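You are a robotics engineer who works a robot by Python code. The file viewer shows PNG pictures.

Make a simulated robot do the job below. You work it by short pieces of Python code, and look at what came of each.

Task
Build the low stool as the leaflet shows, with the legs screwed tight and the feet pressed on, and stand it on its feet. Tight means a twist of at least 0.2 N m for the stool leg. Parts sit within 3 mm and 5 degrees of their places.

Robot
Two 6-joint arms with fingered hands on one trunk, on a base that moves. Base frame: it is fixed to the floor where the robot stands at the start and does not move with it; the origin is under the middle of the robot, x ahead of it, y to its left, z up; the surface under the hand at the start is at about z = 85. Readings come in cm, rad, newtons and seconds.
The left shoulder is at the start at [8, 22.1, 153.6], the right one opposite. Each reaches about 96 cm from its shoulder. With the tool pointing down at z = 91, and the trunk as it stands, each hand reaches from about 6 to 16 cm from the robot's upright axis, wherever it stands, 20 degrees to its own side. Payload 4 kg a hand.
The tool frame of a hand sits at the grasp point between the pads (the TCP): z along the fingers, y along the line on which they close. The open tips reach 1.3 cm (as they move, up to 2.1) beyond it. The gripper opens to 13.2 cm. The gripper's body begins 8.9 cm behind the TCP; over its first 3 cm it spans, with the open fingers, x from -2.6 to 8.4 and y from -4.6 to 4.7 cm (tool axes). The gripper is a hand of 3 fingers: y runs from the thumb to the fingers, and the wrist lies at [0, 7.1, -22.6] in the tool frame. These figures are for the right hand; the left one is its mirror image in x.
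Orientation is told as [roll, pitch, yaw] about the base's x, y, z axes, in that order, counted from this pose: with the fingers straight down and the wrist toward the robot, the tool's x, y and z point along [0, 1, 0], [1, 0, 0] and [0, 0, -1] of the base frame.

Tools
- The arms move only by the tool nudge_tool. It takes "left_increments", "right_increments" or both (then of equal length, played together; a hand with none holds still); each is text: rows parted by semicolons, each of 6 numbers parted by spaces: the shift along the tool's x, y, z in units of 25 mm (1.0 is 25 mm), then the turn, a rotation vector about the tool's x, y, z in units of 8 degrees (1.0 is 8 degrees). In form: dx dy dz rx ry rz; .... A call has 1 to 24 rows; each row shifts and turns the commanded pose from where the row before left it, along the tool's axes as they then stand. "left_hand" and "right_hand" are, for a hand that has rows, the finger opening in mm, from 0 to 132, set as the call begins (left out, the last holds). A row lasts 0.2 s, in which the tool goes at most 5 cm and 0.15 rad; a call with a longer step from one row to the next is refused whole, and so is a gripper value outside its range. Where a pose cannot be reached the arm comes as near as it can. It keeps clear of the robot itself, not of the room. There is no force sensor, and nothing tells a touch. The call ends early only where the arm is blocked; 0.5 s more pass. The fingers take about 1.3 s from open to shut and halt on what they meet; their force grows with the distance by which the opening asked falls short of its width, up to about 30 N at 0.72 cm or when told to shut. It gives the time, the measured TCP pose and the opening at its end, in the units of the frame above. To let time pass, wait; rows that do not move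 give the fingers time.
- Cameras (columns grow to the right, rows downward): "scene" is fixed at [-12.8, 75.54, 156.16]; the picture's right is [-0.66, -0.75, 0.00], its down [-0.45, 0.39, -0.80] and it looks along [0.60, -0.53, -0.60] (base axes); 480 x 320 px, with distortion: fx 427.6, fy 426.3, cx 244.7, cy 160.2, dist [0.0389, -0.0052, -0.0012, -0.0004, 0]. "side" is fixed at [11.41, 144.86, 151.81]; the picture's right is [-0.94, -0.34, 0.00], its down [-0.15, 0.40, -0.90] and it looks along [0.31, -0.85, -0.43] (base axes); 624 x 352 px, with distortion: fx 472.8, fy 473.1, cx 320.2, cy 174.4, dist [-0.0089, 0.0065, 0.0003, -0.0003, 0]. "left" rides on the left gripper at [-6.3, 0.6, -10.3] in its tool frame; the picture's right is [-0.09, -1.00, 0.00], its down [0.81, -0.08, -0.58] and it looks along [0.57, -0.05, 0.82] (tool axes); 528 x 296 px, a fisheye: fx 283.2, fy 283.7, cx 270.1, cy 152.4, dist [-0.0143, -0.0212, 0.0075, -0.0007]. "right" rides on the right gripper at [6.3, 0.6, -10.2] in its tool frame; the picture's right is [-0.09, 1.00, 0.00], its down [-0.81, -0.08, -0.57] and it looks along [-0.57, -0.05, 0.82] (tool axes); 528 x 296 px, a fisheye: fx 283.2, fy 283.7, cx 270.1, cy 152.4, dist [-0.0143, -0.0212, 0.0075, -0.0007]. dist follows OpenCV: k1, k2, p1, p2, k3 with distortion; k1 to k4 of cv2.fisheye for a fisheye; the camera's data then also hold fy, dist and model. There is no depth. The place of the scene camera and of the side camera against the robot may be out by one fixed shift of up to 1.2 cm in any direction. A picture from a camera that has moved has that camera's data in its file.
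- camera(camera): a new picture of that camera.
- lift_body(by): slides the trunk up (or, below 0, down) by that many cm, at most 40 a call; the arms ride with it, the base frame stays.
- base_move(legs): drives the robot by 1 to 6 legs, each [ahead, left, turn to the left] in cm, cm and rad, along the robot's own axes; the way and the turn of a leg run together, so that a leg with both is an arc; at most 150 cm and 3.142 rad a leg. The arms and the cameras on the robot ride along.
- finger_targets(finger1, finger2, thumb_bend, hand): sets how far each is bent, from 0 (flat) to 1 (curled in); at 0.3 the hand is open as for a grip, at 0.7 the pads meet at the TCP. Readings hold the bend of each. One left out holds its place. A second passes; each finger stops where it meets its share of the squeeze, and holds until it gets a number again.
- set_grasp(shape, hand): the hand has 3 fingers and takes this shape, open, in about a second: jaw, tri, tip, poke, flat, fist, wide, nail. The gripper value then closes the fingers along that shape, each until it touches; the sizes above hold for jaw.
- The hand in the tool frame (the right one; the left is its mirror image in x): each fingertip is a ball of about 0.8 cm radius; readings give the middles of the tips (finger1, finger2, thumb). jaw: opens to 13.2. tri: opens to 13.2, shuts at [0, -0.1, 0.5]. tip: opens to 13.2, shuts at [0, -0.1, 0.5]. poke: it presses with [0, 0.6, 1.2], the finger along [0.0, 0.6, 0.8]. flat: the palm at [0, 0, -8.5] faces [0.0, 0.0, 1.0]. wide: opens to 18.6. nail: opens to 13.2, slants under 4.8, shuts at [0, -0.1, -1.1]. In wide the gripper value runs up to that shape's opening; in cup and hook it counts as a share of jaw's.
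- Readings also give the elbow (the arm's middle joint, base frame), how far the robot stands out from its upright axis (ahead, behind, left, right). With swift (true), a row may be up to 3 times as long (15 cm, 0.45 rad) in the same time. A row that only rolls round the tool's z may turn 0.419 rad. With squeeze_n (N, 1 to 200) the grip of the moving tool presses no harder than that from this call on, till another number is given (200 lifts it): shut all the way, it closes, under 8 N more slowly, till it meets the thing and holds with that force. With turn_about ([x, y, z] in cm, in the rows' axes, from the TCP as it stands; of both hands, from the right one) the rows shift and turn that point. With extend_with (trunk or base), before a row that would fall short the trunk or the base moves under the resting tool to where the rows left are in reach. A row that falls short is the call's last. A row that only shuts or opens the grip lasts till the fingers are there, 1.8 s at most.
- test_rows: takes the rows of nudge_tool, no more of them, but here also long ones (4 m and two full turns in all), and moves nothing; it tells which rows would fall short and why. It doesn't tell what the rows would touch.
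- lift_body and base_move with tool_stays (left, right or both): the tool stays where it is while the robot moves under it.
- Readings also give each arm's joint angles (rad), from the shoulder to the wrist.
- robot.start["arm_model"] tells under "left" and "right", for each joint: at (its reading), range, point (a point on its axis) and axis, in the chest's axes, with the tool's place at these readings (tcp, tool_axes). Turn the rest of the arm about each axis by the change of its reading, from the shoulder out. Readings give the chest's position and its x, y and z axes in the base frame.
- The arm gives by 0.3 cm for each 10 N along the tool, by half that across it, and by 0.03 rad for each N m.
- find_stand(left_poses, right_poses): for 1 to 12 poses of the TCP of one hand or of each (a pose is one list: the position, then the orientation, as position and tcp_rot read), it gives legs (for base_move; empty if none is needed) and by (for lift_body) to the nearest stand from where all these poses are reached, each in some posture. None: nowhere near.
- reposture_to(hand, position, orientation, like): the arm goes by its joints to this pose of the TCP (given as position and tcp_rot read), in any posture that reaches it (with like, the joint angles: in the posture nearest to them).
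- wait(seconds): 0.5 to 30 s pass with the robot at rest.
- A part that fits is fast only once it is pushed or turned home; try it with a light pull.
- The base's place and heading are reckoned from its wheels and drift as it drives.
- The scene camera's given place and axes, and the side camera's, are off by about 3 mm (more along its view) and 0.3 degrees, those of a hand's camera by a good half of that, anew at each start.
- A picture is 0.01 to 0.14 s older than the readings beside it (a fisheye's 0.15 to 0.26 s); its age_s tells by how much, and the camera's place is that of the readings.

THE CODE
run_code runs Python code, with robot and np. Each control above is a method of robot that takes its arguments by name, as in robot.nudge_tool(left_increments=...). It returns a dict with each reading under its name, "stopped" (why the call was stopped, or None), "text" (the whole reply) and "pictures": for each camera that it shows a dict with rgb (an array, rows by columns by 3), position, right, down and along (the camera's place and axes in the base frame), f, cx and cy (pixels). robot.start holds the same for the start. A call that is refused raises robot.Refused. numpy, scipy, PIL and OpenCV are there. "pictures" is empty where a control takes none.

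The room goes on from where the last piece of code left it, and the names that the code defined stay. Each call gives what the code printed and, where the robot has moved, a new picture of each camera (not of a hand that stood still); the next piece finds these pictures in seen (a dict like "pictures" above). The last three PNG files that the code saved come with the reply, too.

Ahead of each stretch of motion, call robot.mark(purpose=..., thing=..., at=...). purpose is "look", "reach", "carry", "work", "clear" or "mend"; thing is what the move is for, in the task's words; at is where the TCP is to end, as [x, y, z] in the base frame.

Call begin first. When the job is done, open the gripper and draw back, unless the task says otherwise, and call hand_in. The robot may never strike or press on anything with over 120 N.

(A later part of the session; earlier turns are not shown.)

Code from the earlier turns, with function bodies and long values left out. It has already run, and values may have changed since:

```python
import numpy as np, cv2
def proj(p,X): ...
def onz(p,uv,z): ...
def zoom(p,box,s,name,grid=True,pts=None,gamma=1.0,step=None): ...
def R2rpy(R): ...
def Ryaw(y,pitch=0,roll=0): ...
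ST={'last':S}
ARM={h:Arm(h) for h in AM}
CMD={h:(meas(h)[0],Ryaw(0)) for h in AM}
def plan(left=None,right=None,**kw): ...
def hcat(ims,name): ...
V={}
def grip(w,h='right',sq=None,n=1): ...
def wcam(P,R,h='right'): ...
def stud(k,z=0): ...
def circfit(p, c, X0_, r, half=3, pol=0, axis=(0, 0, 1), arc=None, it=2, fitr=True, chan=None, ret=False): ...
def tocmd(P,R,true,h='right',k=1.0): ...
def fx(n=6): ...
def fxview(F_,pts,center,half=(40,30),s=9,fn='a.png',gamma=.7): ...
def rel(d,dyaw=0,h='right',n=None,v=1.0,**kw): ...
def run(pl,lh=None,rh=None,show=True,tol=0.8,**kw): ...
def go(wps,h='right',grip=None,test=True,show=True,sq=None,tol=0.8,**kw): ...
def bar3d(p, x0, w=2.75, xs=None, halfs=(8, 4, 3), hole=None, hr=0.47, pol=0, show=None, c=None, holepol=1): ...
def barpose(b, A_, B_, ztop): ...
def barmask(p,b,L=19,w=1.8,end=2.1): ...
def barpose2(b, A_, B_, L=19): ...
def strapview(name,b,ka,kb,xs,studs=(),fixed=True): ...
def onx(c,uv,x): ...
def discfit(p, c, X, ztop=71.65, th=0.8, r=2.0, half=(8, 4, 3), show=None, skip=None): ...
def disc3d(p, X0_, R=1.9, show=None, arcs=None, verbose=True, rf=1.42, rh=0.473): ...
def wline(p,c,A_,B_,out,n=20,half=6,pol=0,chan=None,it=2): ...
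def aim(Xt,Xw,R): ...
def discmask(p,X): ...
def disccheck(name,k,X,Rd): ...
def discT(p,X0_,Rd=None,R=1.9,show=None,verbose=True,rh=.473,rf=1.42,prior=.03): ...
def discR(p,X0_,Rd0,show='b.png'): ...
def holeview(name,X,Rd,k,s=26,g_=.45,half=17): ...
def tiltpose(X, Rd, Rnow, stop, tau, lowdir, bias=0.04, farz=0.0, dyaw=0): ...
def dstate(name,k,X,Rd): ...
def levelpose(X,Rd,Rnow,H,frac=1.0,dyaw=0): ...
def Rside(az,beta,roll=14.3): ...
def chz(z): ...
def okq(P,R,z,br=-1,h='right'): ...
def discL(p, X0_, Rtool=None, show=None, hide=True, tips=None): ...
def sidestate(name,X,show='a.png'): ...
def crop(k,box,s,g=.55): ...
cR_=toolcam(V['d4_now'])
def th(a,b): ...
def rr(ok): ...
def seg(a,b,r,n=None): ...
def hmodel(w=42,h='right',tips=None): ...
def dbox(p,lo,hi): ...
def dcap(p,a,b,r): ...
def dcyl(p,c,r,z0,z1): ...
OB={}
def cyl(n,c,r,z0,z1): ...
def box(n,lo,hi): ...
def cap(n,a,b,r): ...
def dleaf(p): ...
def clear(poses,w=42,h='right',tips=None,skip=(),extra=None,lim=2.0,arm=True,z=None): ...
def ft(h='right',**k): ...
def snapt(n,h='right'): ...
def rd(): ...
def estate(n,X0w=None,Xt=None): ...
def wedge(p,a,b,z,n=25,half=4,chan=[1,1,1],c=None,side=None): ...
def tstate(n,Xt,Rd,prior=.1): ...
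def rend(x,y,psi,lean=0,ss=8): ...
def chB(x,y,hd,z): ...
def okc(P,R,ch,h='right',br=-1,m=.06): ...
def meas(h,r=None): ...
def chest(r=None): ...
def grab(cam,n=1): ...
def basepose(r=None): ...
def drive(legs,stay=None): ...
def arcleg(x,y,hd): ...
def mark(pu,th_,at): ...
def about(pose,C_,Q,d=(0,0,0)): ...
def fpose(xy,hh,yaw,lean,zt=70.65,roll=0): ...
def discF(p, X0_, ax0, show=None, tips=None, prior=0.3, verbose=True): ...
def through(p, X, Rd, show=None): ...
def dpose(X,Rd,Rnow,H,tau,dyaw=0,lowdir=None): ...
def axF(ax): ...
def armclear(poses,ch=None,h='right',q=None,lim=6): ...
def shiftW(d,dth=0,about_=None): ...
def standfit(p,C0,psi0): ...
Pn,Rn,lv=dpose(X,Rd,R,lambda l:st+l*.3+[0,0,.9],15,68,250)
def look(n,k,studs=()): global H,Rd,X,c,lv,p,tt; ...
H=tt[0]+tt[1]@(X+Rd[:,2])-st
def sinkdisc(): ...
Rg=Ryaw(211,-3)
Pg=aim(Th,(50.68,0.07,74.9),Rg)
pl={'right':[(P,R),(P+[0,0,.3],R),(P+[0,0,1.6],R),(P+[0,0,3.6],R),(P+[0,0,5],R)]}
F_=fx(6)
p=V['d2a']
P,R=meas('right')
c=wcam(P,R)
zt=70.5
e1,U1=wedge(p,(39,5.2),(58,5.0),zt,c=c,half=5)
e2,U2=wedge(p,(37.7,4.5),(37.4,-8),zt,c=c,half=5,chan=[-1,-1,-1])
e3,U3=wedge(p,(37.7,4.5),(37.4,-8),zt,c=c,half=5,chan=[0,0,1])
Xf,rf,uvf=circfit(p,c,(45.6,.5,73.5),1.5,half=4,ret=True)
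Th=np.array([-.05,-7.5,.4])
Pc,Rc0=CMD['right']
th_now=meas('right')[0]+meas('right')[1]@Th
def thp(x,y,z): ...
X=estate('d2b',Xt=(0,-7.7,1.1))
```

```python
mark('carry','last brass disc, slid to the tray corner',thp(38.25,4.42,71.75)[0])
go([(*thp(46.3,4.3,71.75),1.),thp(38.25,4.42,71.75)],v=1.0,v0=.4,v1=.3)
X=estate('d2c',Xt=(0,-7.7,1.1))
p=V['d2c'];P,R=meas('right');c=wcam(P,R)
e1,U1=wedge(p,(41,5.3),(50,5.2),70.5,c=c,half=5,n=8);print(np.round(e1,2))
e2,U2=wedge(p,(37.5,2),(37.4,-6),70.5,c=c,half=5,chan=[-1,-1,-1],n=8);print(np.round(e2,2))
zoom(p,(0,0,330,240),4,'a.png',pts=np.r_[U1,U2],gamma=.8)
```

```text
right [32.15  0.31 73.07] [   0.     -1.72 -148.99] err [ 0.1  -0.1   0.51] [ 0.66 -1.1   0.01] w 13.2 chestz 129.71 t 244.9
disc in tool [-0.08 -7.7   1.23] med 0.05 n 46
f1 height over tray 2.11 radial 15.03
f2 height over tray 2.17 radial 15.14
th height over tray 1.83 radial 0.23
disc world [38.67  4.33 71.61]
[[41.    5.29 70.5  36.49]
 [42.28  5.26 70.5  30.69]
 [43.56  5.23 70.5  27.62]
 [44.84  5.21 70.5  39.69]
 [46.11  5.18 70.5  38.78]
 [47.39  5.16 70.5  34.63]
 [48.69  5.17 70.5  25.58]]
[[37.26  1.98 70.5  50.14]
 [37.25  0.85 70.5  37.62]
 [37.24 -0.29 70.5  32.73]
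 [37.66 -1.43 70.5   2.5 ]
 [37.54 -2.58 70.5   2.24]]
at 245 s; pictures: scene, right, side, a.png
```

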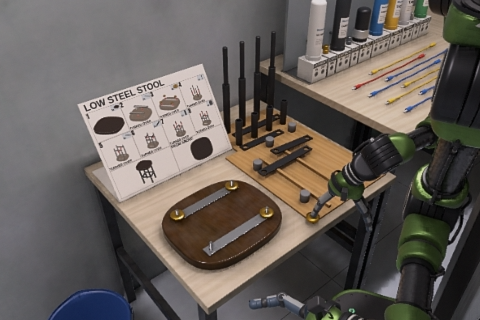

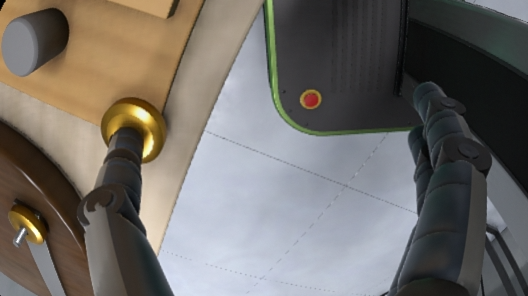

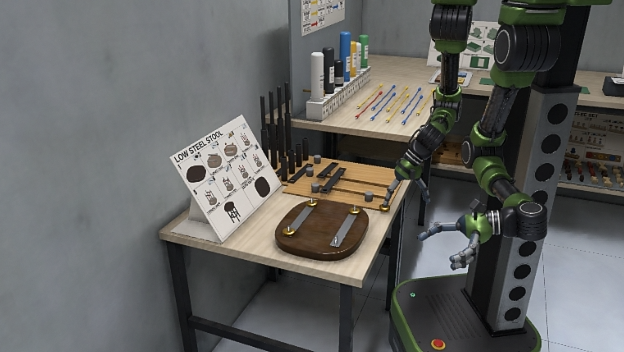

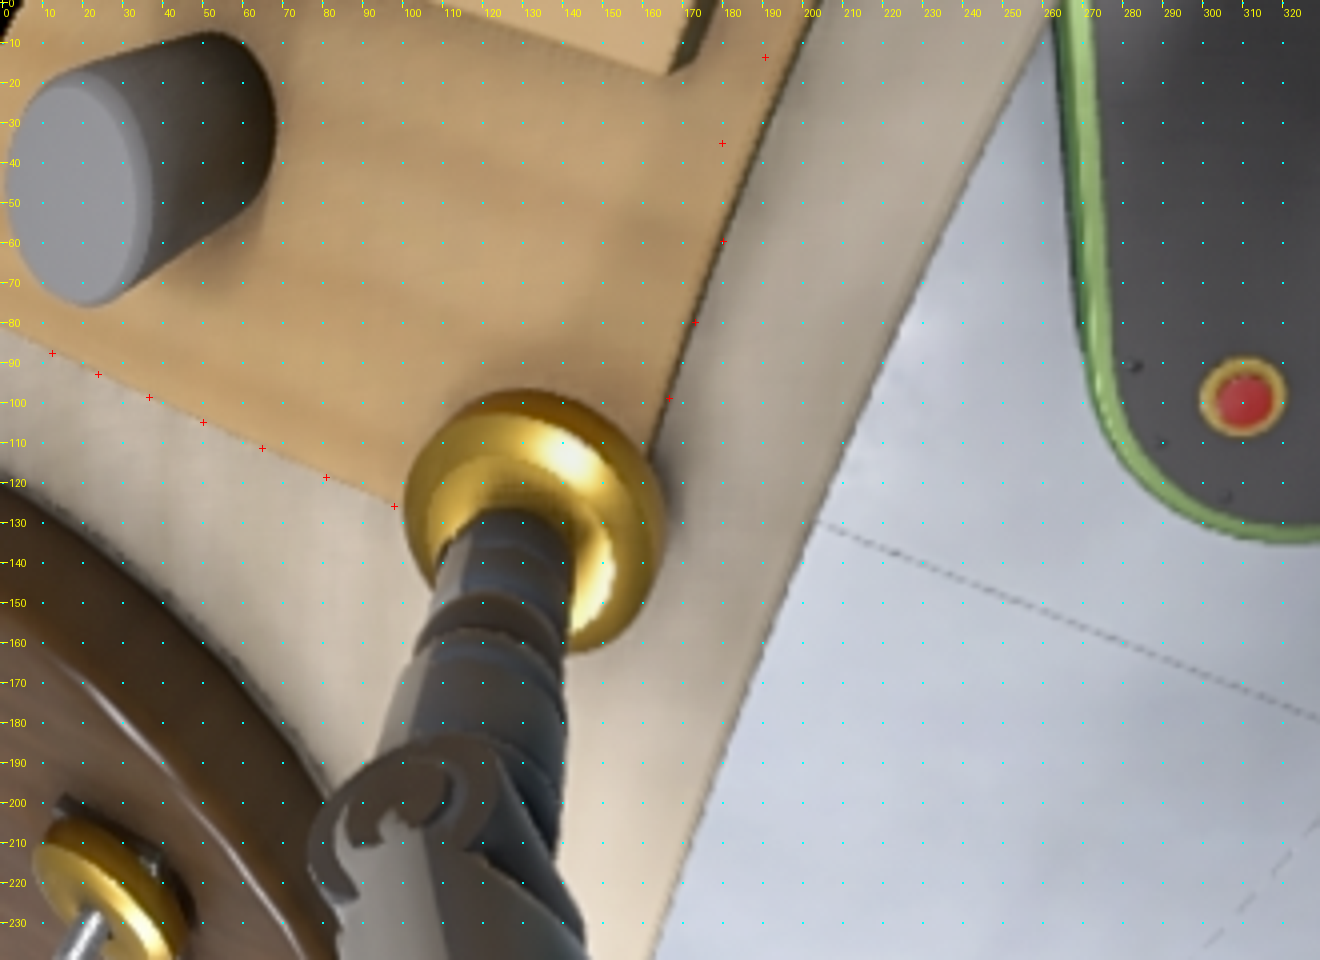

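```python
go([(*thp(37.98,4.58,71.78),.05),(*thp(38.1,4.62,72.4),.2),thp(38.3,4.6,74.2)],v=.9,v0=.3,v1=.8)
Rv=Ryaw(211,0)
Pp=np.array([38.35,4.42,74.0])
mark('reach','last brass disc',(38.35,4.42,71.7))
go([(Pp+[-3,-1.8,1.3],Rv),(Pp,Rv)],grip=43,v=1.6)
print(ST['last']['right_fingertips'],ST['last']['right_bend'])
X=estate('d2d',X0w=(38.35,4.42,71.55))
p=V['d2d'];P,R=meas('right');c=wcam(P,R)
e1,U1=wedge(p,(42,5.3),(50,5.2),70.5,c=c,half=5,n=8);print(np.round(e1,2))
e2,U2=wedge(p,(37.5,2),(37.4,-3),70.5,c=c,half=5,chan=[1,1,1],n=8);print(np.round(e2,2))
zoom(p,(90,0,420,240),4,'a.png',pts=np.r_[U1,U2],gamma=.8)
```

```text
right [32.01  0.67 75.18] [   0.11   -2.98 -149.05] err [-0.09  0.08  0.17] [-0.09 -0.08 -0.04] w 13.16 chestz 129.7 t 246.1
right [38.45  4.58 74.13] [   0.29    0.   -148.99] err [0.1  0.16 0.13] [-0.25 -0.15  0.01] w 4.67 chestz 129.71 t 247.7
[[1.21, 3.15, 0.57], [-1.2, 3.21, 0.55], [0.03, -3.28, 0.39]] [0.55, 0.56, 0.56]
disc in tool [-0.05  0.6   2.54] med 0.12 n 89
f1 height over tray 2.97 radial 2.84
f2 height over tray 2.98 radial 2.85
th height over tray 3.15 radial 3.88
disc world [37.91  4.3  71.59]
[[42.    5.36 70.5  37.87]
 [43.14  5.32 70.5  32.22]
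 [44.29  5.33 70.5  37.78]
 [45.43  5.31 70.5  31.08]
 [46.58  5.28 70.5  40.18]
 [47.72  5.27 70.5  38.59]
 [48.86  5.25 70.5  21.91]
 [50.    5.21 70.5  51.49]]
[[37.52  2.   70.5  23.51]
 [37.48  1.29 70.5  21.01]
 [37.49  0.57 70.5  22.56]
 [37.49 -0.14 70.5  26.69]
 [37.47 -0.86 70.5  28.28]
 [37.45 -1.57 70.5  27.19]]
at 248 s; pictures: scene, right, side, a.png
```

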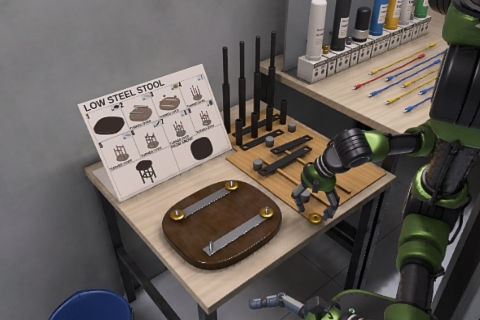

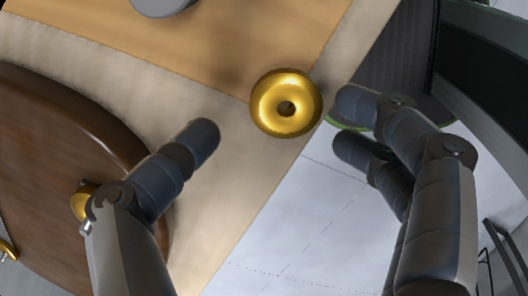

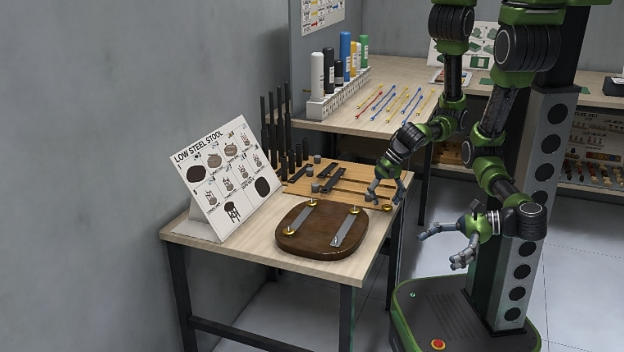

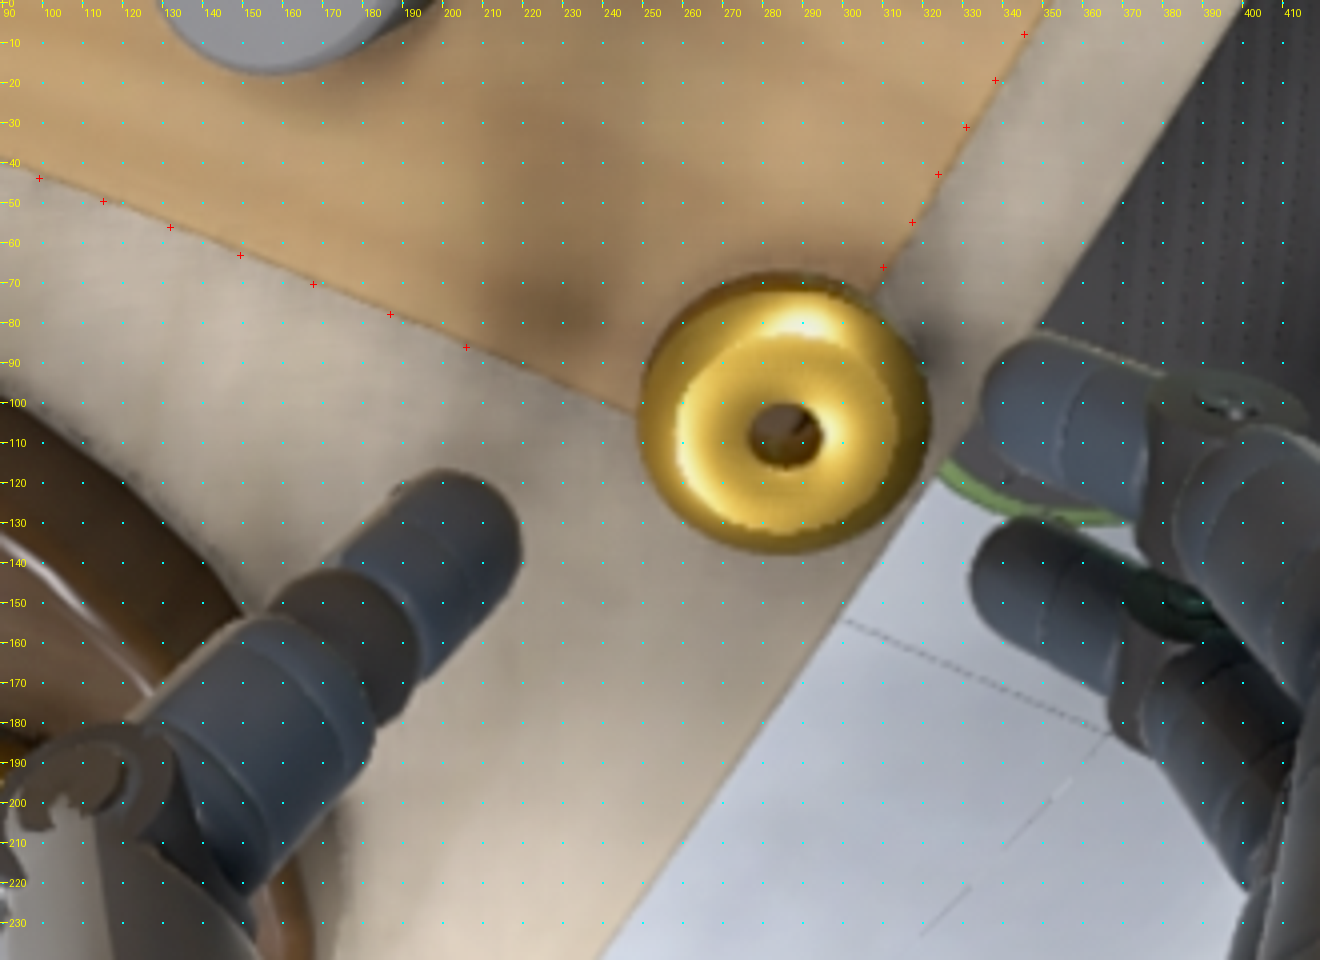

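```python
P,R=meas('right');Dw=P+R@X
Rv=Ryaw(220,0)
Pt=Dw-Rv@np.array([0,0.0,0.15])
Pc_,Rc_=tocmd(Pt,Rv,(P,R),k=.5)
print(Pt,Pc_)
go([(Pc_+[0,0,1.4],Rc_,.5),(Pc_,Rc_)],v=.8,v0=.6,v1=.3)
X=estate('d2e',X0w=Dw)
```

```text
[37.91  4.3  71.74] [37.86  4.22 71.68]
right [37.9   4.38 71.86] [  -0.17   -0.17 -140.17] err [0.04 0.15 0.18] [-0.1   0.17 -0.16] w 4.36 chestz 129.71 t 249.0
disc in tool [0.08 0.04 0.34] med 0.20 n 90
f1 height over tray 0.86 radial 3.13
f2 height over tray 0.86 radial 3.18
th height over tray 0.91 radial 3.19
disc world [37.92  4.29 71.52]
at 249 s; pictures: scene, right, side, a.png
```

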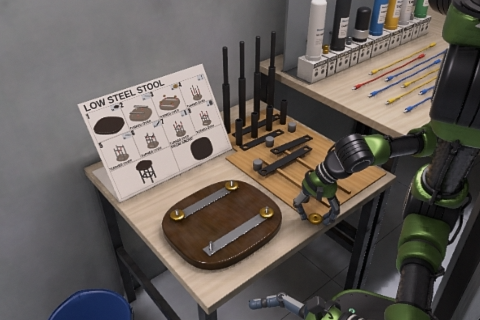

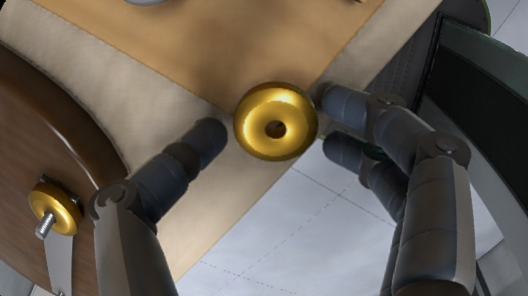

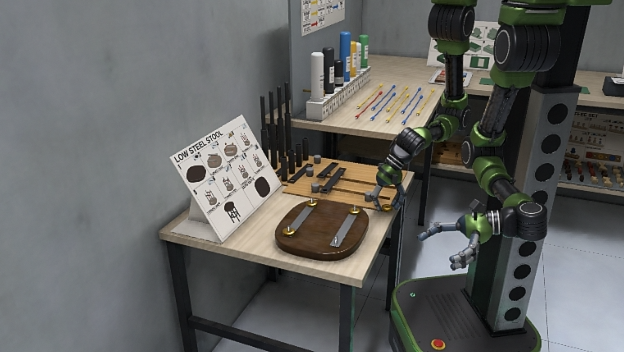

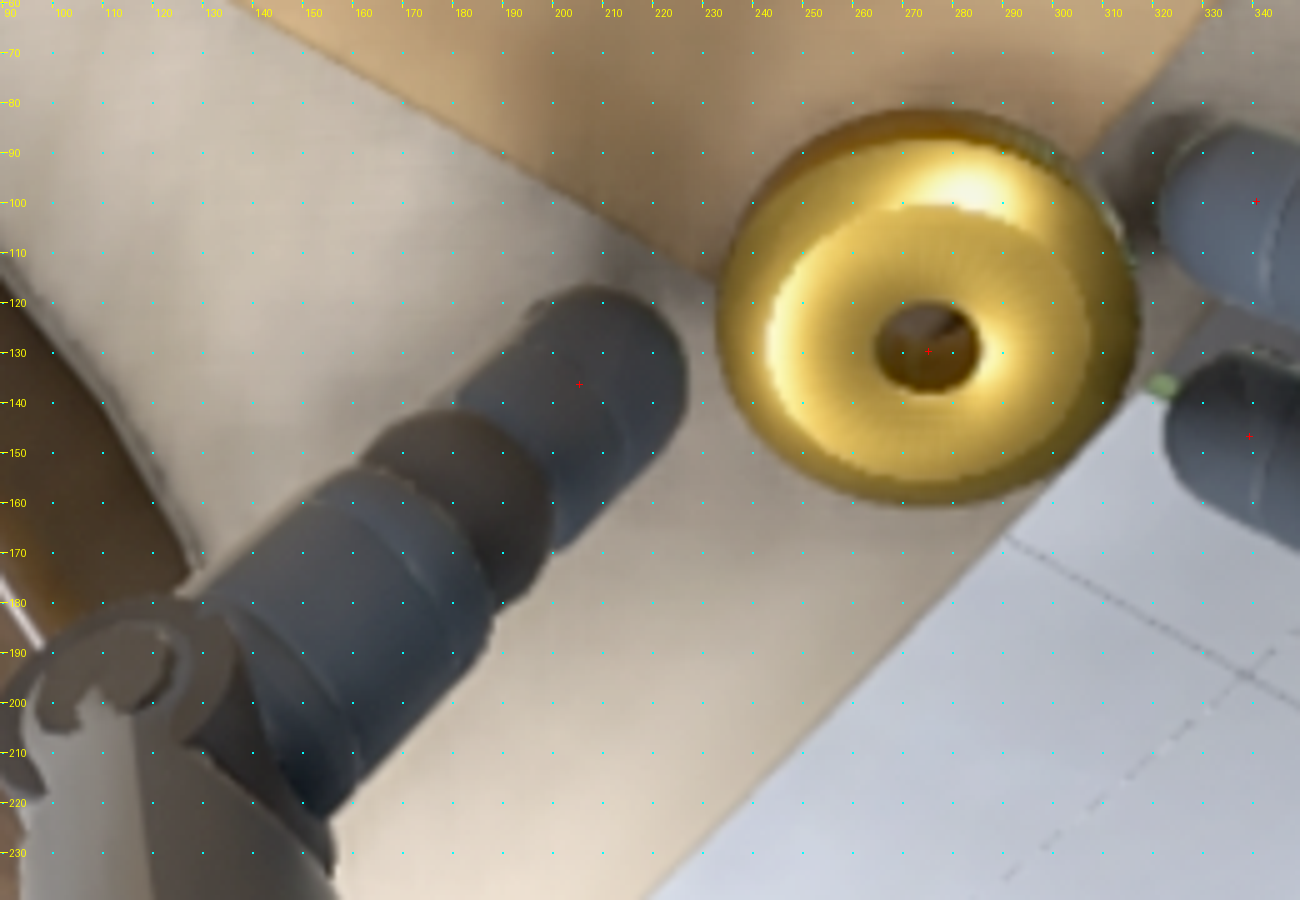

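```python
rel([0,0,-.22],v=.3)
X=estate('d2f',Xt=X)
if X[2]<0.25:
    grip(28,sq=7)
    mark('carry','last brass disc',stud('NL',4))
    rel([0,0,1.6],v=.5)
    p=snapt('d2g');X,Rd=discF(p,X,np.array([0,0,1.]),show='b.png')
```

```text
right [37.85  4.32 71.87] [  -0.17   -0.17 -140.17] err [-0.01  0.09  0.41] [-0.1   0.17 -0.16] w 4.36 chestz 129.71 t 249.5
disc in tool [0.04 0.07 0.26] med 0.20 n 90
f1 height over tray 0.78 radial 3.12
f2 height over tray 0.78 radial 3.15
th height over tray 0.83 radial 3.21
disc world [37.82  4.25 71.61]
at 249 s; pictures: scene, side, a.png
```

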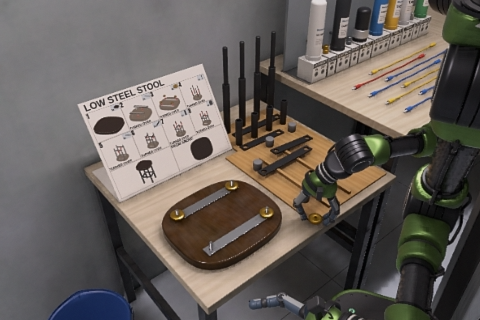

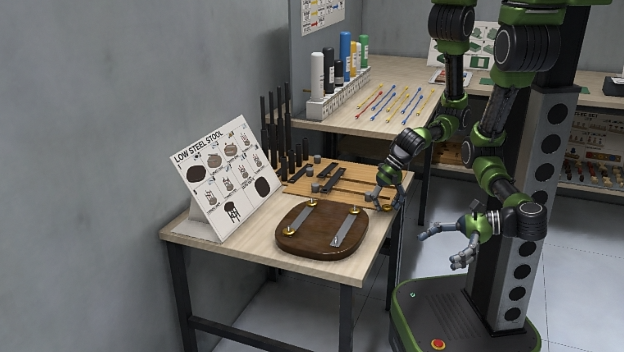

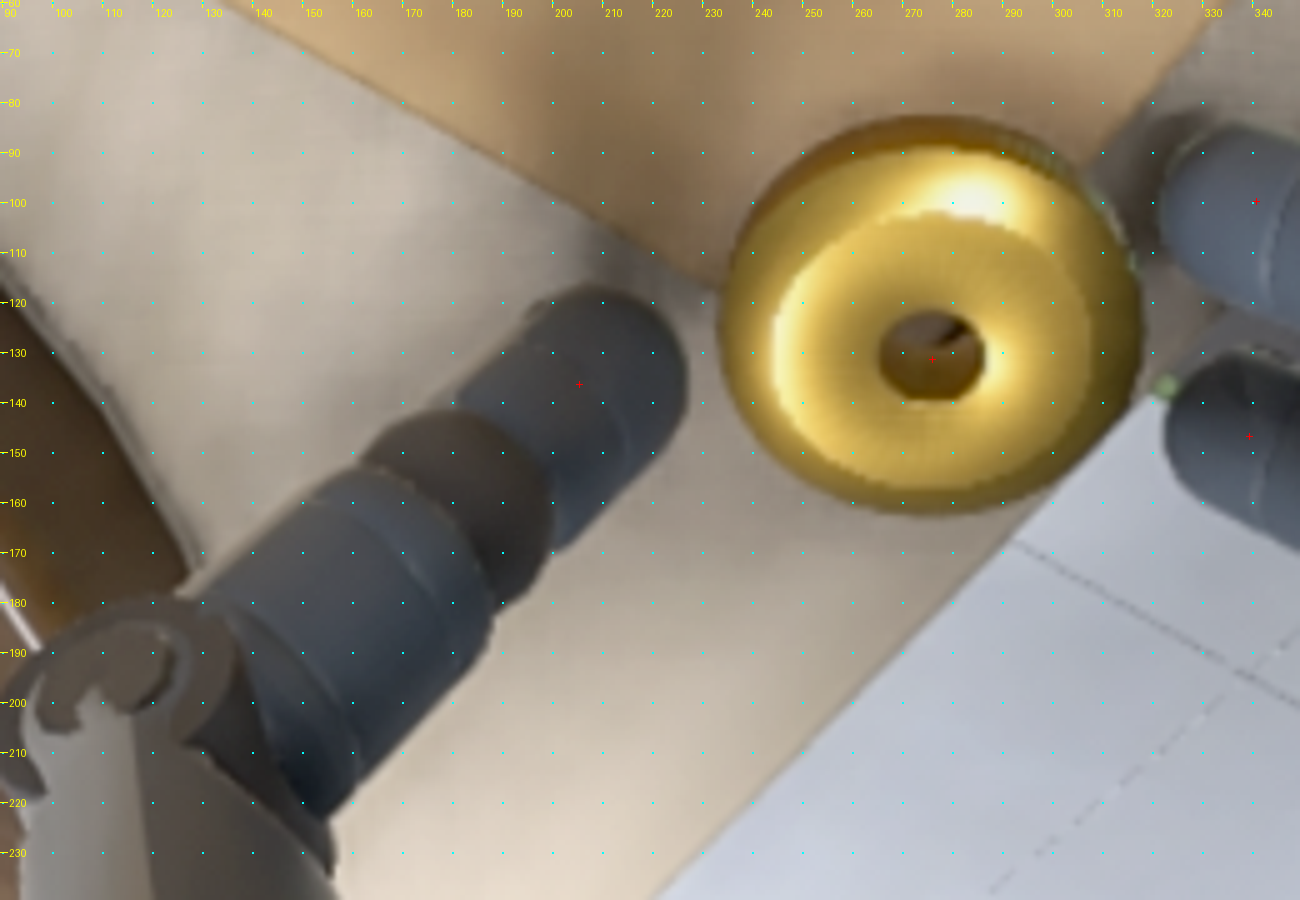

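```python
P,R=CMD['right']
run({'right':[(P+[0,0,-.1],R)]*3},rh=28,squeeze_n=7)
print(ST['last']['right_fingertips'],ST['last']['right_bend'])
p=snapt('d2g');X,Rd=discF(p,X,np.array([0,0,1.]),show='b.png')
```

```text
right [37.89  4.21 71.76] [  -0.17   -0.17 -140.17] err [ 0.03 -0.02  0.4 ] [-0.1   0.17 -0.16] w 3.25 chestz 129.71 t 250.6
[[1.21, 2.37, 0.48], [-1.17, 2.26, 0.42], [0.04, -2.49, 0.47]] [0.61, 0.61, 0.6]
disc [-0.06  0.14  0.17] axis [-0.01 -0.01  1.  ] med 0.16 n 52/36/32 world [37.75  4.17 71.59] tilt 0.5 low az -71
   tips (over bottom, radial) [(np.float64(0.71), 2.57), (np.float64(0.75), 2.4), (np.float64(0.68), 2.63)]
at 251 s; pictures: scene, right, side, b.png
```

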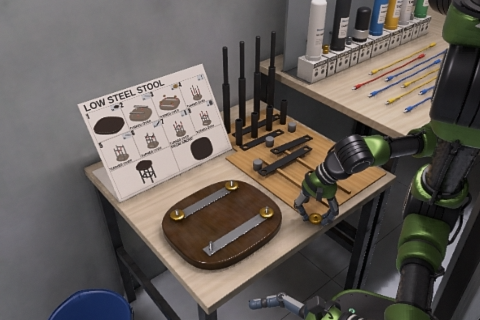

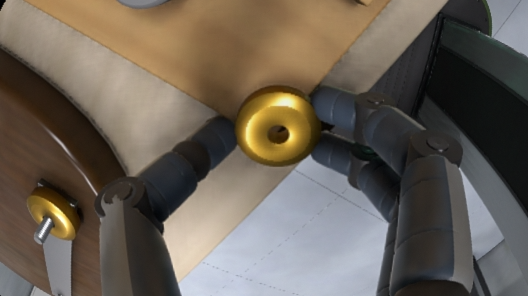

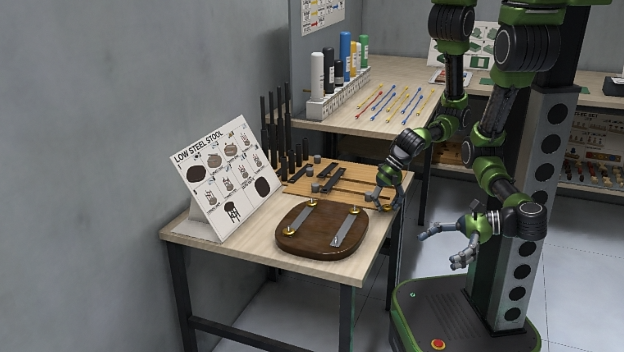

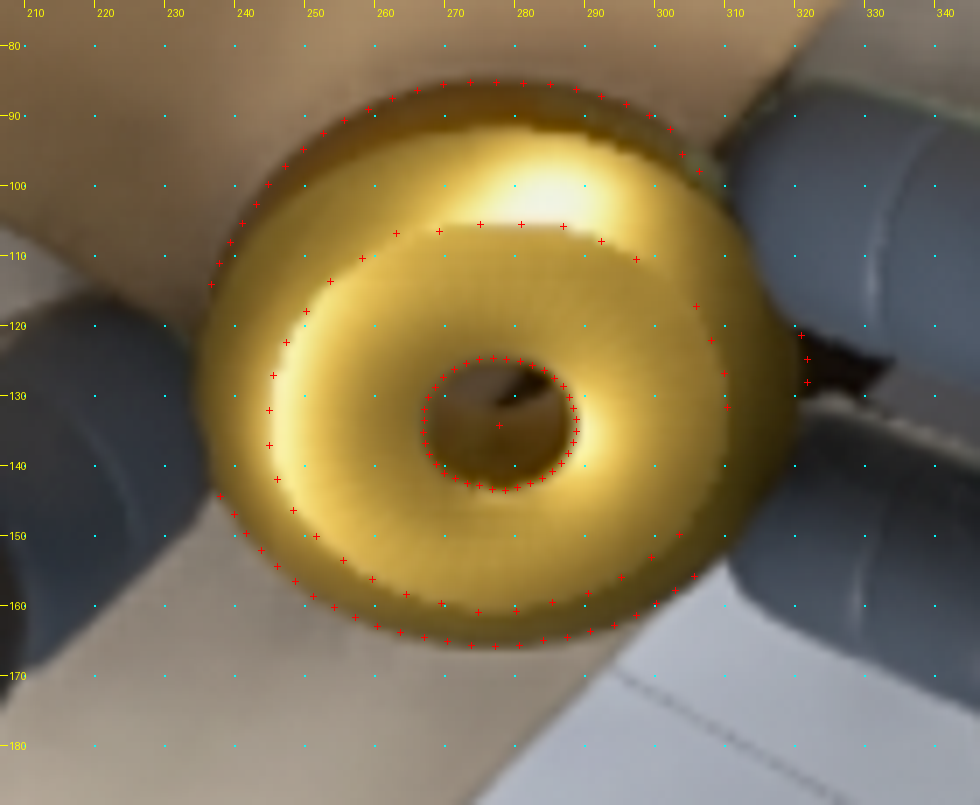

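```python
mark('carry','last brass disc',stud('NL',4))
P,R=CMD['right']
run({'right':[(P,R),(P+[0,0,.2],R),(P+[0,0,.45],R),(P+[.05,0,.8],R),(P+[.2,0,1.3],R),(P+[.5,0,1.9],R)]})
print(ST['last']['right_fingertips'],ST['last']['right_bend'])
p=snapt('d2h');X,Rd=discF(p,X,Rd[:,2],show='b.png')
```

```text
right [38.36  4.18 73.39] [  -0.17   -0.17 -140.17] err [-0.   -0.04  0.13] [-0.1   0.17 -0.16] w 3.1 chestz 129.71 t 252.4
[[1.15, 2.33, 0.49], [-1.23, 2.28, 0.46], [-0.01, -2.43, 0.33]] [0.61, 0.62, 0.6]
disc [-0.06  0.15  0.2 ] axis [ 0.02 -0.03  1.  ] med 0.20 n 48/29/32 world [38.2   4.13 73.19] tilt 1.6 low az -175
   tips (over bottom, radial) [(np.float64(0.74), 2.5), (np.float64(0.81), 2.43), (np.float64(0.8), 2.58)]
at 252 s; pictures: scene, right, side, b.png
```

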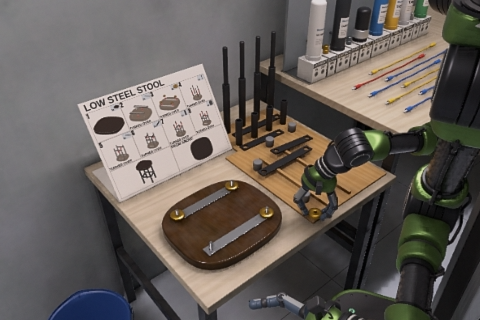

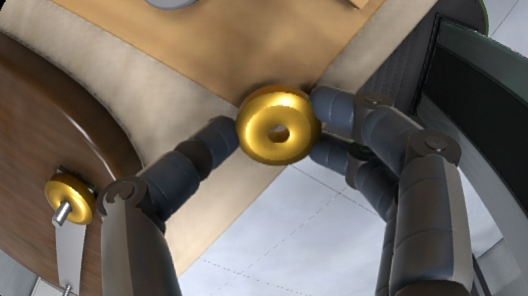

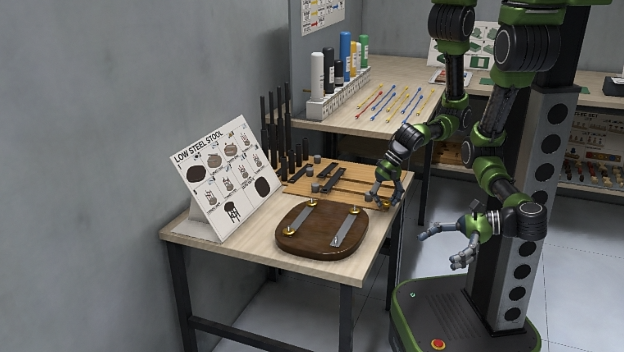

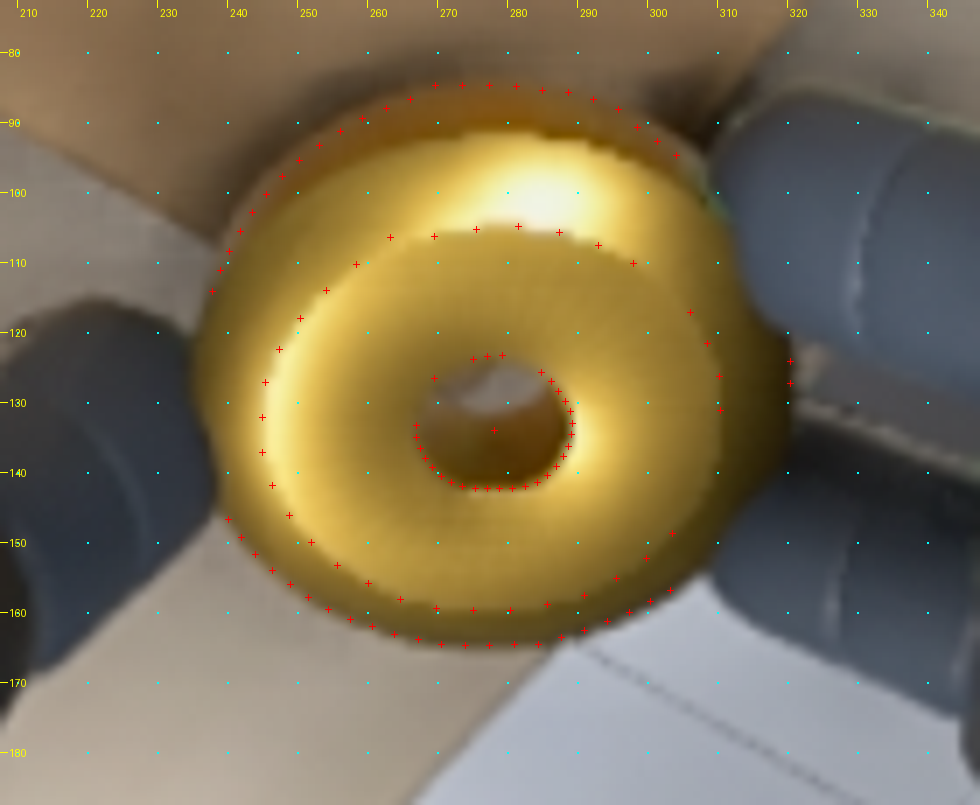

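```python
OB.pop('disc2',None)
st=stud('NL',3);P,R=CMD['right']
for dy in (-20,-40,-60):
  for ld in (0,90,180,270):
    yaw=220+dy
    Pa,Ra,l=dpose(X,Rd,R,lambda l:st+l*.3+[0,0,.9],15,dy,yaw+ld)
    q=okc(Pa,Ra,chest());print(dy,ld,np.round(Pa,1),np.round(np.degrees(R2rpy(Ra))),None if q is None else (round(ARM['right'].margin(q),2),np.round(q,2)))
print([ (k,np.round(np.degrees(R2rpy(V[k]['tcp'][1])))) for k in V if 'loc' in V[k]][-12:])
```

```text
-20 0 [46.3 33.6 77.9] [  -1.   14. -160.] (np.float64(0.75), array([-0.87,  0.35,  0.  ,  1.4 , -0.8 , -1.25, -2.04]))
-20 90 [47.1 33.2 77.9] [ -16.   -1. -159.] (np.float64(0.82), array([-0.69,  0.31,  0.  ,  1.5 , -0.36, -1.18, -2.16]))
-20 180 [47.5 34.  77.9] [  -1.  -16. -160.] (np.float64(0.59), array([-0.68,  0.59,  0.  ,  1.1 , -0.3 , -1.42, -2.28]))
-20 270 [46.7 34.3 77.9] [  14.   -1. -161.] (np.float64(0.57), array([-0.84,  0.64,  0.  ,  0.99, -0.68, -1.44, -2.19]))
-40 0 [46.3 33.7 77.9] [  -1.   14. -180.] (np.float64(0.51), array([-0.9 ,  0.47,  0.  ,  1.21, -0.92, -1.5 , -1.74]))
-40 90 [46.9 33.1 77.9] [ -16.   -1. -179.] (np.float64(0.65), array([-0.76,  0.33,  0.  ,  1.47, -0.57, -1.36, -1.78]))
-40 180 [47.5 33.7 77.9] [ -1. -16. 180.] (np.float64(0.47), array([-0.68,  0.59,  0.  ,  1.12, -0.37, -1.54, -1.96]))
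-40 270 [46.9 34.3 77.9] [ 14.  -1. 179.] (np.float64(0.43), array([-0.82,  0.76,  0.  ,  0.77, -0.71, -1.58, -1.88]))
-60 0 [46.3 33.9 77.9] [ -1.  14. 160.] (np.float64(0.29), array([-0.9 ,  0.62,  0.  ,  0.96, -0.93, -1.72, -1.45]))
-60 90 [46.7 33.1 77.9] [-16.  -1. 161.] (np.float64(0.43), array([-0.81,  0.39,  0.  ,  1.39, -0.69, -1.57, -1.45]))
-60 180 [47.4 33.5 77.9] [ -1. -16. 160.] (np.float64(0.33), array([-0.68,  0.58,  0.  ,  1.13, -0.41, -1.67, -1.64]))
-60 270 [47.1 34.2 77.9] [ 14.  -1. 159.] (np.float64(0.33), array([-0.79,  0.91,  0.  ,  0.48, -0.65, -1.67, -1.55]))
[('d1_h5', array([ 22.,   3., 137.])), ('d1_h6', array([ 30.,   5., 157.])), ('d1_rel', array([ 15.,   3., 160.])), ('h3_h1', array([  2.,  11., 148.])), ('h3_h2', array([  8.,   8., 169.])), ('h3_h3', array([  8.,   8., 169.])), ('h3_h4', array([ 20.,   2., 174.])), ('r2_0', array([ -0.,   0., 156.])), ('r2_8', array([ -12.,    6., -170.])), ('r2_9', array([ -12.,    6., -170.])), ('r2_10', array([   0.,   -0., -169.])), ('r2_11', array([   0.,   -0., -169.]))]
at 252 s; pictures: none, as the robot has not moved
```

```python
Pa,Ra,l=dpose(X,Rd,R,lambda l:st+l*.3+[0,0,.9],15,-20,290)
wps=[(P+[.8,2,5.5],R),(Pa+[-1,-4,2.2],Ra),(Pa,Ra)]
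pl=plan(right=wps,v=2.5);clear(pl['right'][1:],w=31,extra=[[0,.15,.7,1.9]]);armclear(pl['right'])
mark('carry','last brass disc',Pa)
go(wps,v=2.5,v1=.5)
look('d2i','NL',studs=())
```

```text
clear: [('stNL', (-0.53, 13, (0.0, 0.2, 0.7)))]
 arm: []
right [47.2  33.21 77.92] [ -15.99   -1.49 -159.3 ] err [0.09 0.01 0.04] [-0.12  0.11  0.13] w 3.08 chestz 129.81 t 256.6
disc [-0.1   0.08  0.33] axis [-0.01  0.01  1.  ] med 0.24 n 49/36/31 world [47.05 33.36 77.64] tilt 16.8 low az -63
   tips (over bottom, radial) [(np.float64(0.83), 2.57), (np.float64(0.88), 2.28), (np.float64(0.94), 2.58)]
loc d2i n 31 0 med 0.1 d [ 0.29  0.11 -0.26] [ 0.06 -0.08  0.  ] sd [0.07 0.07 0.03] tool [47.48 33.18 77.8 ] [ -15.97   -1.33 -159.23]
hole-stud [ 0.46 -0.19  0.71] along low 0.38 side 0.33 tilt 16.8 low -63
at 257 s; pictures: scene, right, side, a.png
```

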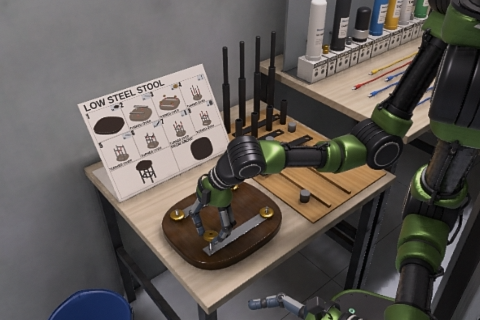

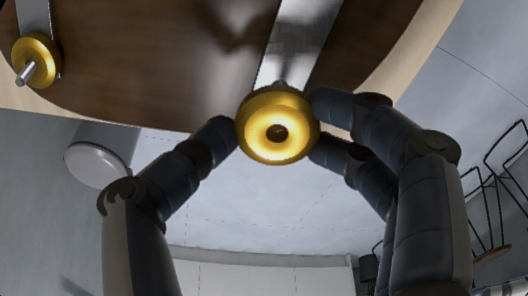

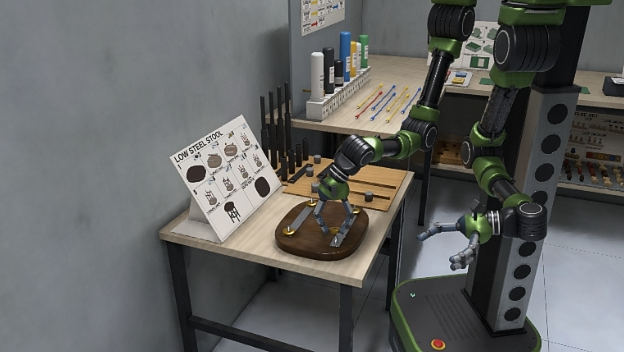

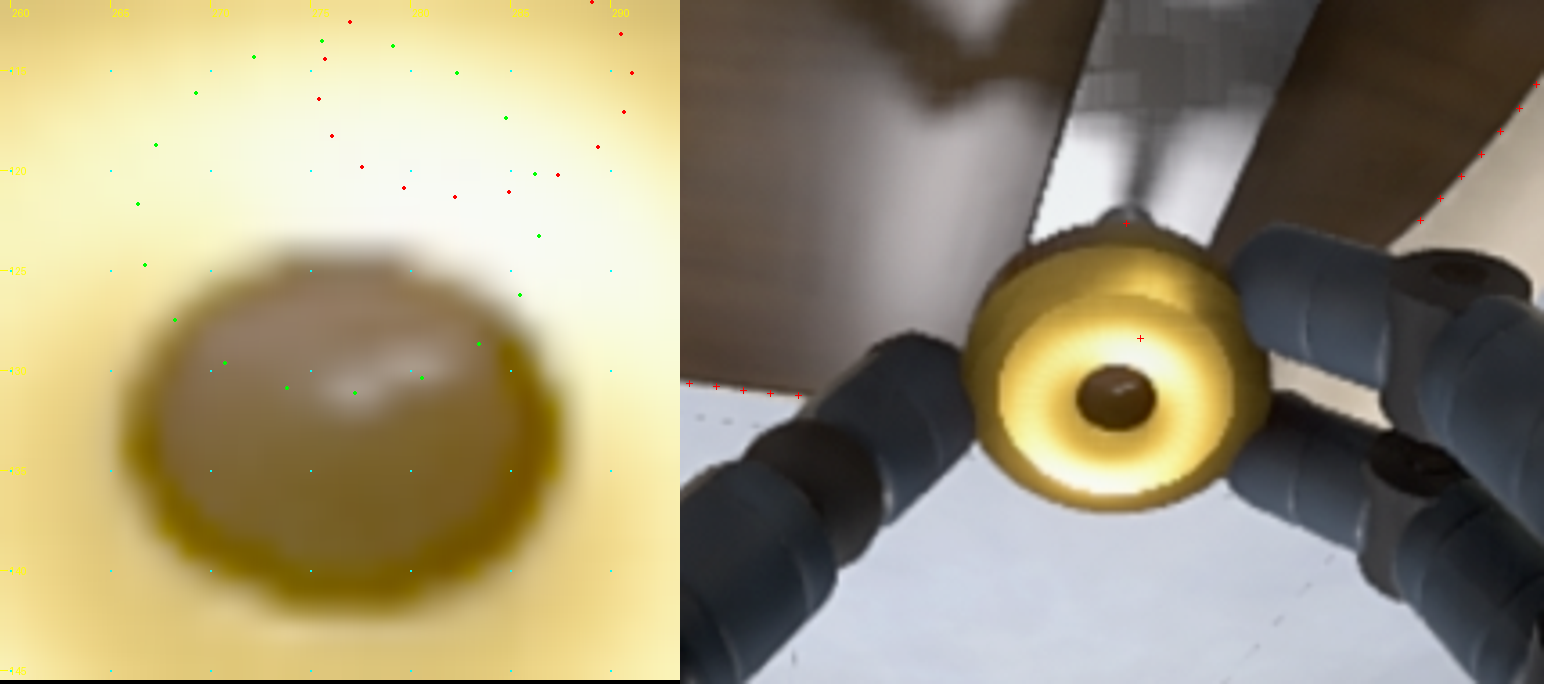

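```python
p=V['d2i'];c=p['loc']
pts=proj(c,np.array([stud('FL',3),stud('FL',1.4),stud('NL',.4)]))
a_=np.radians(np.arange(0,360,20.));N=np.c_[np.cos(a_),np.sin(a_),0*a_]
pts=np.r_[pts,proj(c,stud('FL',2.95)+.39*N),proj(c,stud('NL',.4)+.4*N),proj(c,stud('FL',1.16)+1.9*N)]
hcat([zoom(p,(0,20,80,100),9,None,pts=pts,gamma=.7),zoom(p,(240,50,320,130),9,None,pts=pts,gamma=.7)],'a.png')
```

```text
at 257 s; pictures: a.png
```

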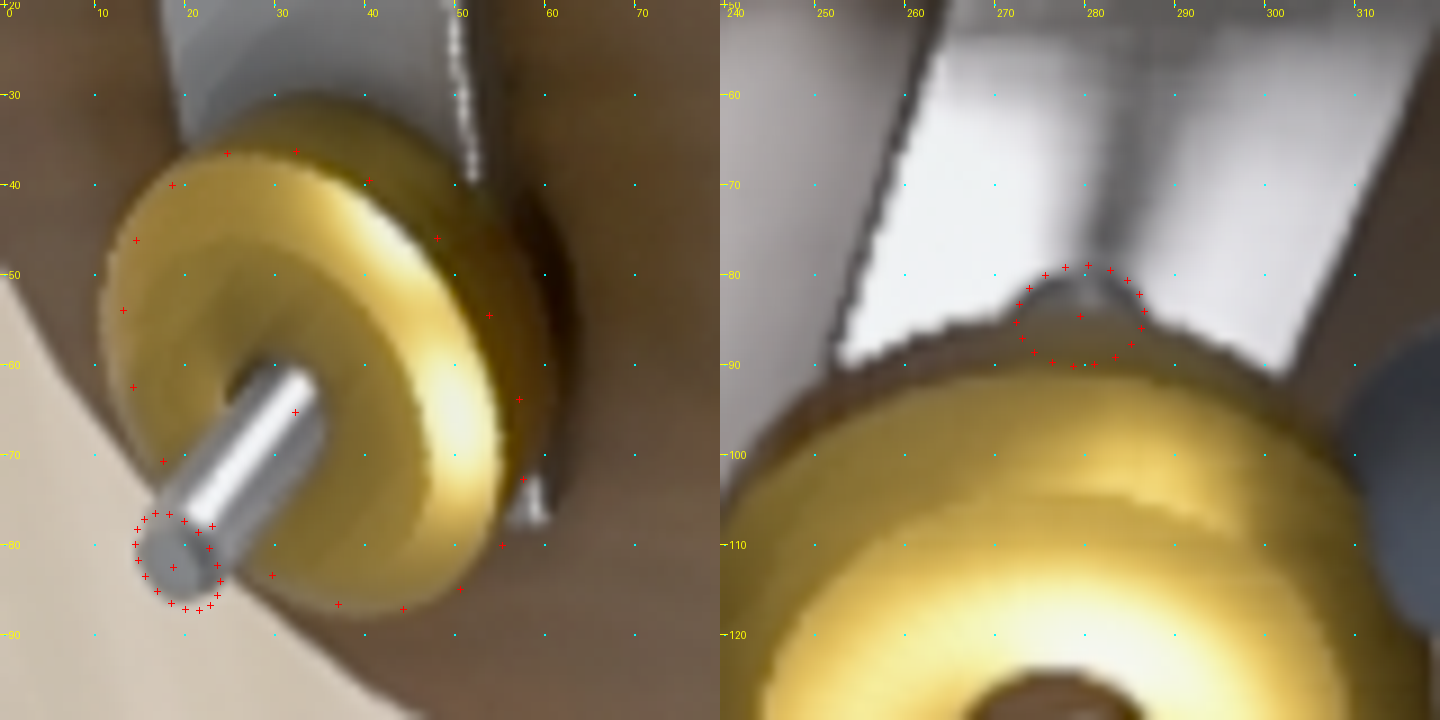

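```python
P,R=CMD['right']
go([(P-H+lv*.3+[0,0,.3],R,.05),(P-H+lv*.3+[0,0,-.25],R,.05),(P-H-lv*.12+[0,0,-.32],R)],v=.35,v0=.35,v1=.3)
look('d2j','NL')
```

```text
right [46.37 33.46 77.09] [ -15.99   -1.49 -159.3 ] err [-0.22 -0.04  0.24] [-0.12  0.11  0.13] w 3.01 chestz 129.8 t 258.0
disc [-0.09  0.12  0.32] axis [-0.02 -0.01  1.  ] med 0.26 n 49/36/32 world [46.19 33.57 76.81] tilt 17.0 low az -66
   tips (over bottom, radial) [(np.float64(0.86), 2.53), (np.float64(0.84), 2.25), (np.float64(0.89), 2.52)]
loc d2j n 26 0 med 0.08 d [ 0.32  0.03 -0.1 ] [ 0.03 -0.15 -0.01] sd [0.07 0.07 0.04] tool [46.76 33.54 77.  ] [ -15.85   -1.22 -159.33]
hole-stud [-0.27  0.14 -0.09] along low -0.23 side -0.19 tilt 16.8 low -67
at 258 s; pictures: scene, right, side, a.png
```

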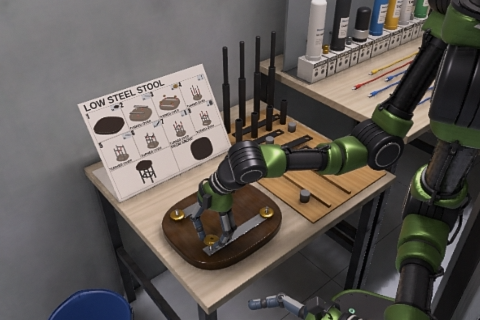

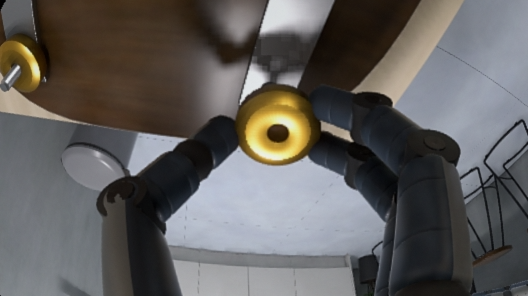

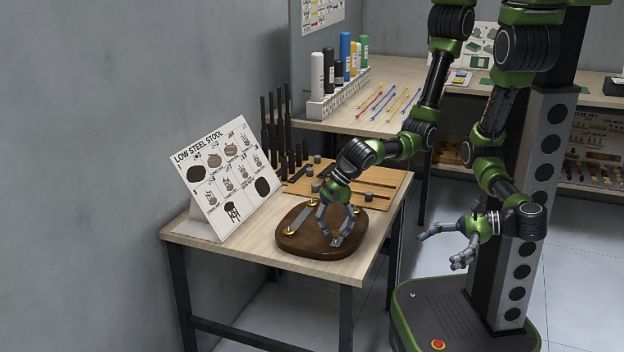

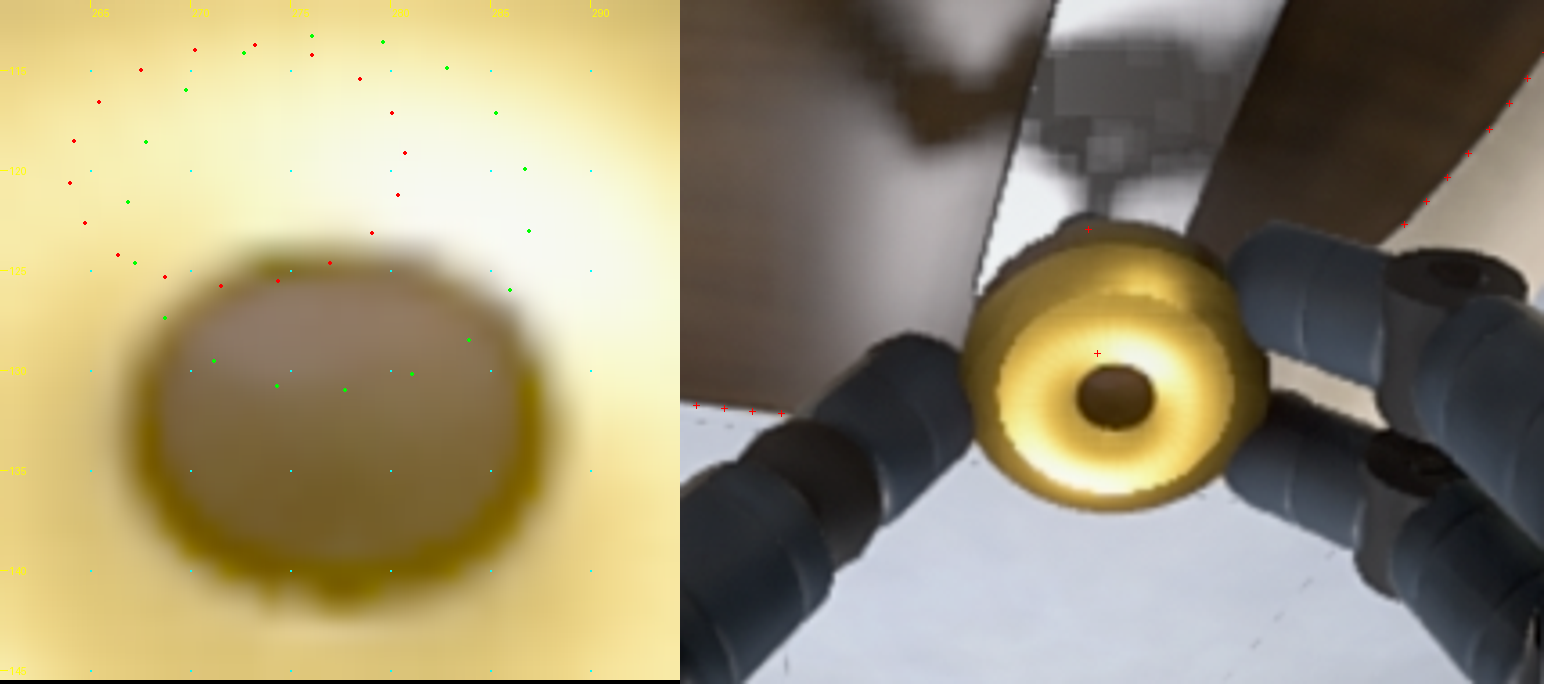

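```python
P,R=CMD['right'];Hxy=H*[1,1,0]
go([(P-Hxy+lv*.2+[0,0,-.02],R,.05),(P-Hxy+lv*.2+[0,0,-.33],R,.05),(P-Hxy-lv*.05+[0,0,-.38],R)],v=.3,v0=.3,v1=.25)
look('d2k','NL')
```

```text
right [46.81 33.23 76.83] [ -16.04   -1.49 -159.19] err [-0.03 -0.17  0.36] [-0.07  0.13  0.24] w 3.01 chestz 129.81 t 259.1
disc [-0.09  0.12  0.32] axis [-0.03 -0.01  1.  ] med 0.23 n 49/36/32 world [46.63 33.35 76.55] tilt 17.5 low az -66
   tips (over bottom, radial) [(np.float64(0.88), 2.54), (np.float64(0.84), 2.25), (np.float64(0.89), 2.52)]
loc d2k n 26 0 med 0.1 d [ 0.26  0.12 -0.09] [ 0.09 -0.14  0.04] sd [0.07 0.08 0.04] tool [47.09 33.2  76.72] [ -16.02   -1.26 -159.21]
hole-stud [ 0.06 -0.18 -0.37] along low 0.19 side -0.01 tilt 17.5 low -67
at 259 s; pictures: scene, right, side, a.png
```

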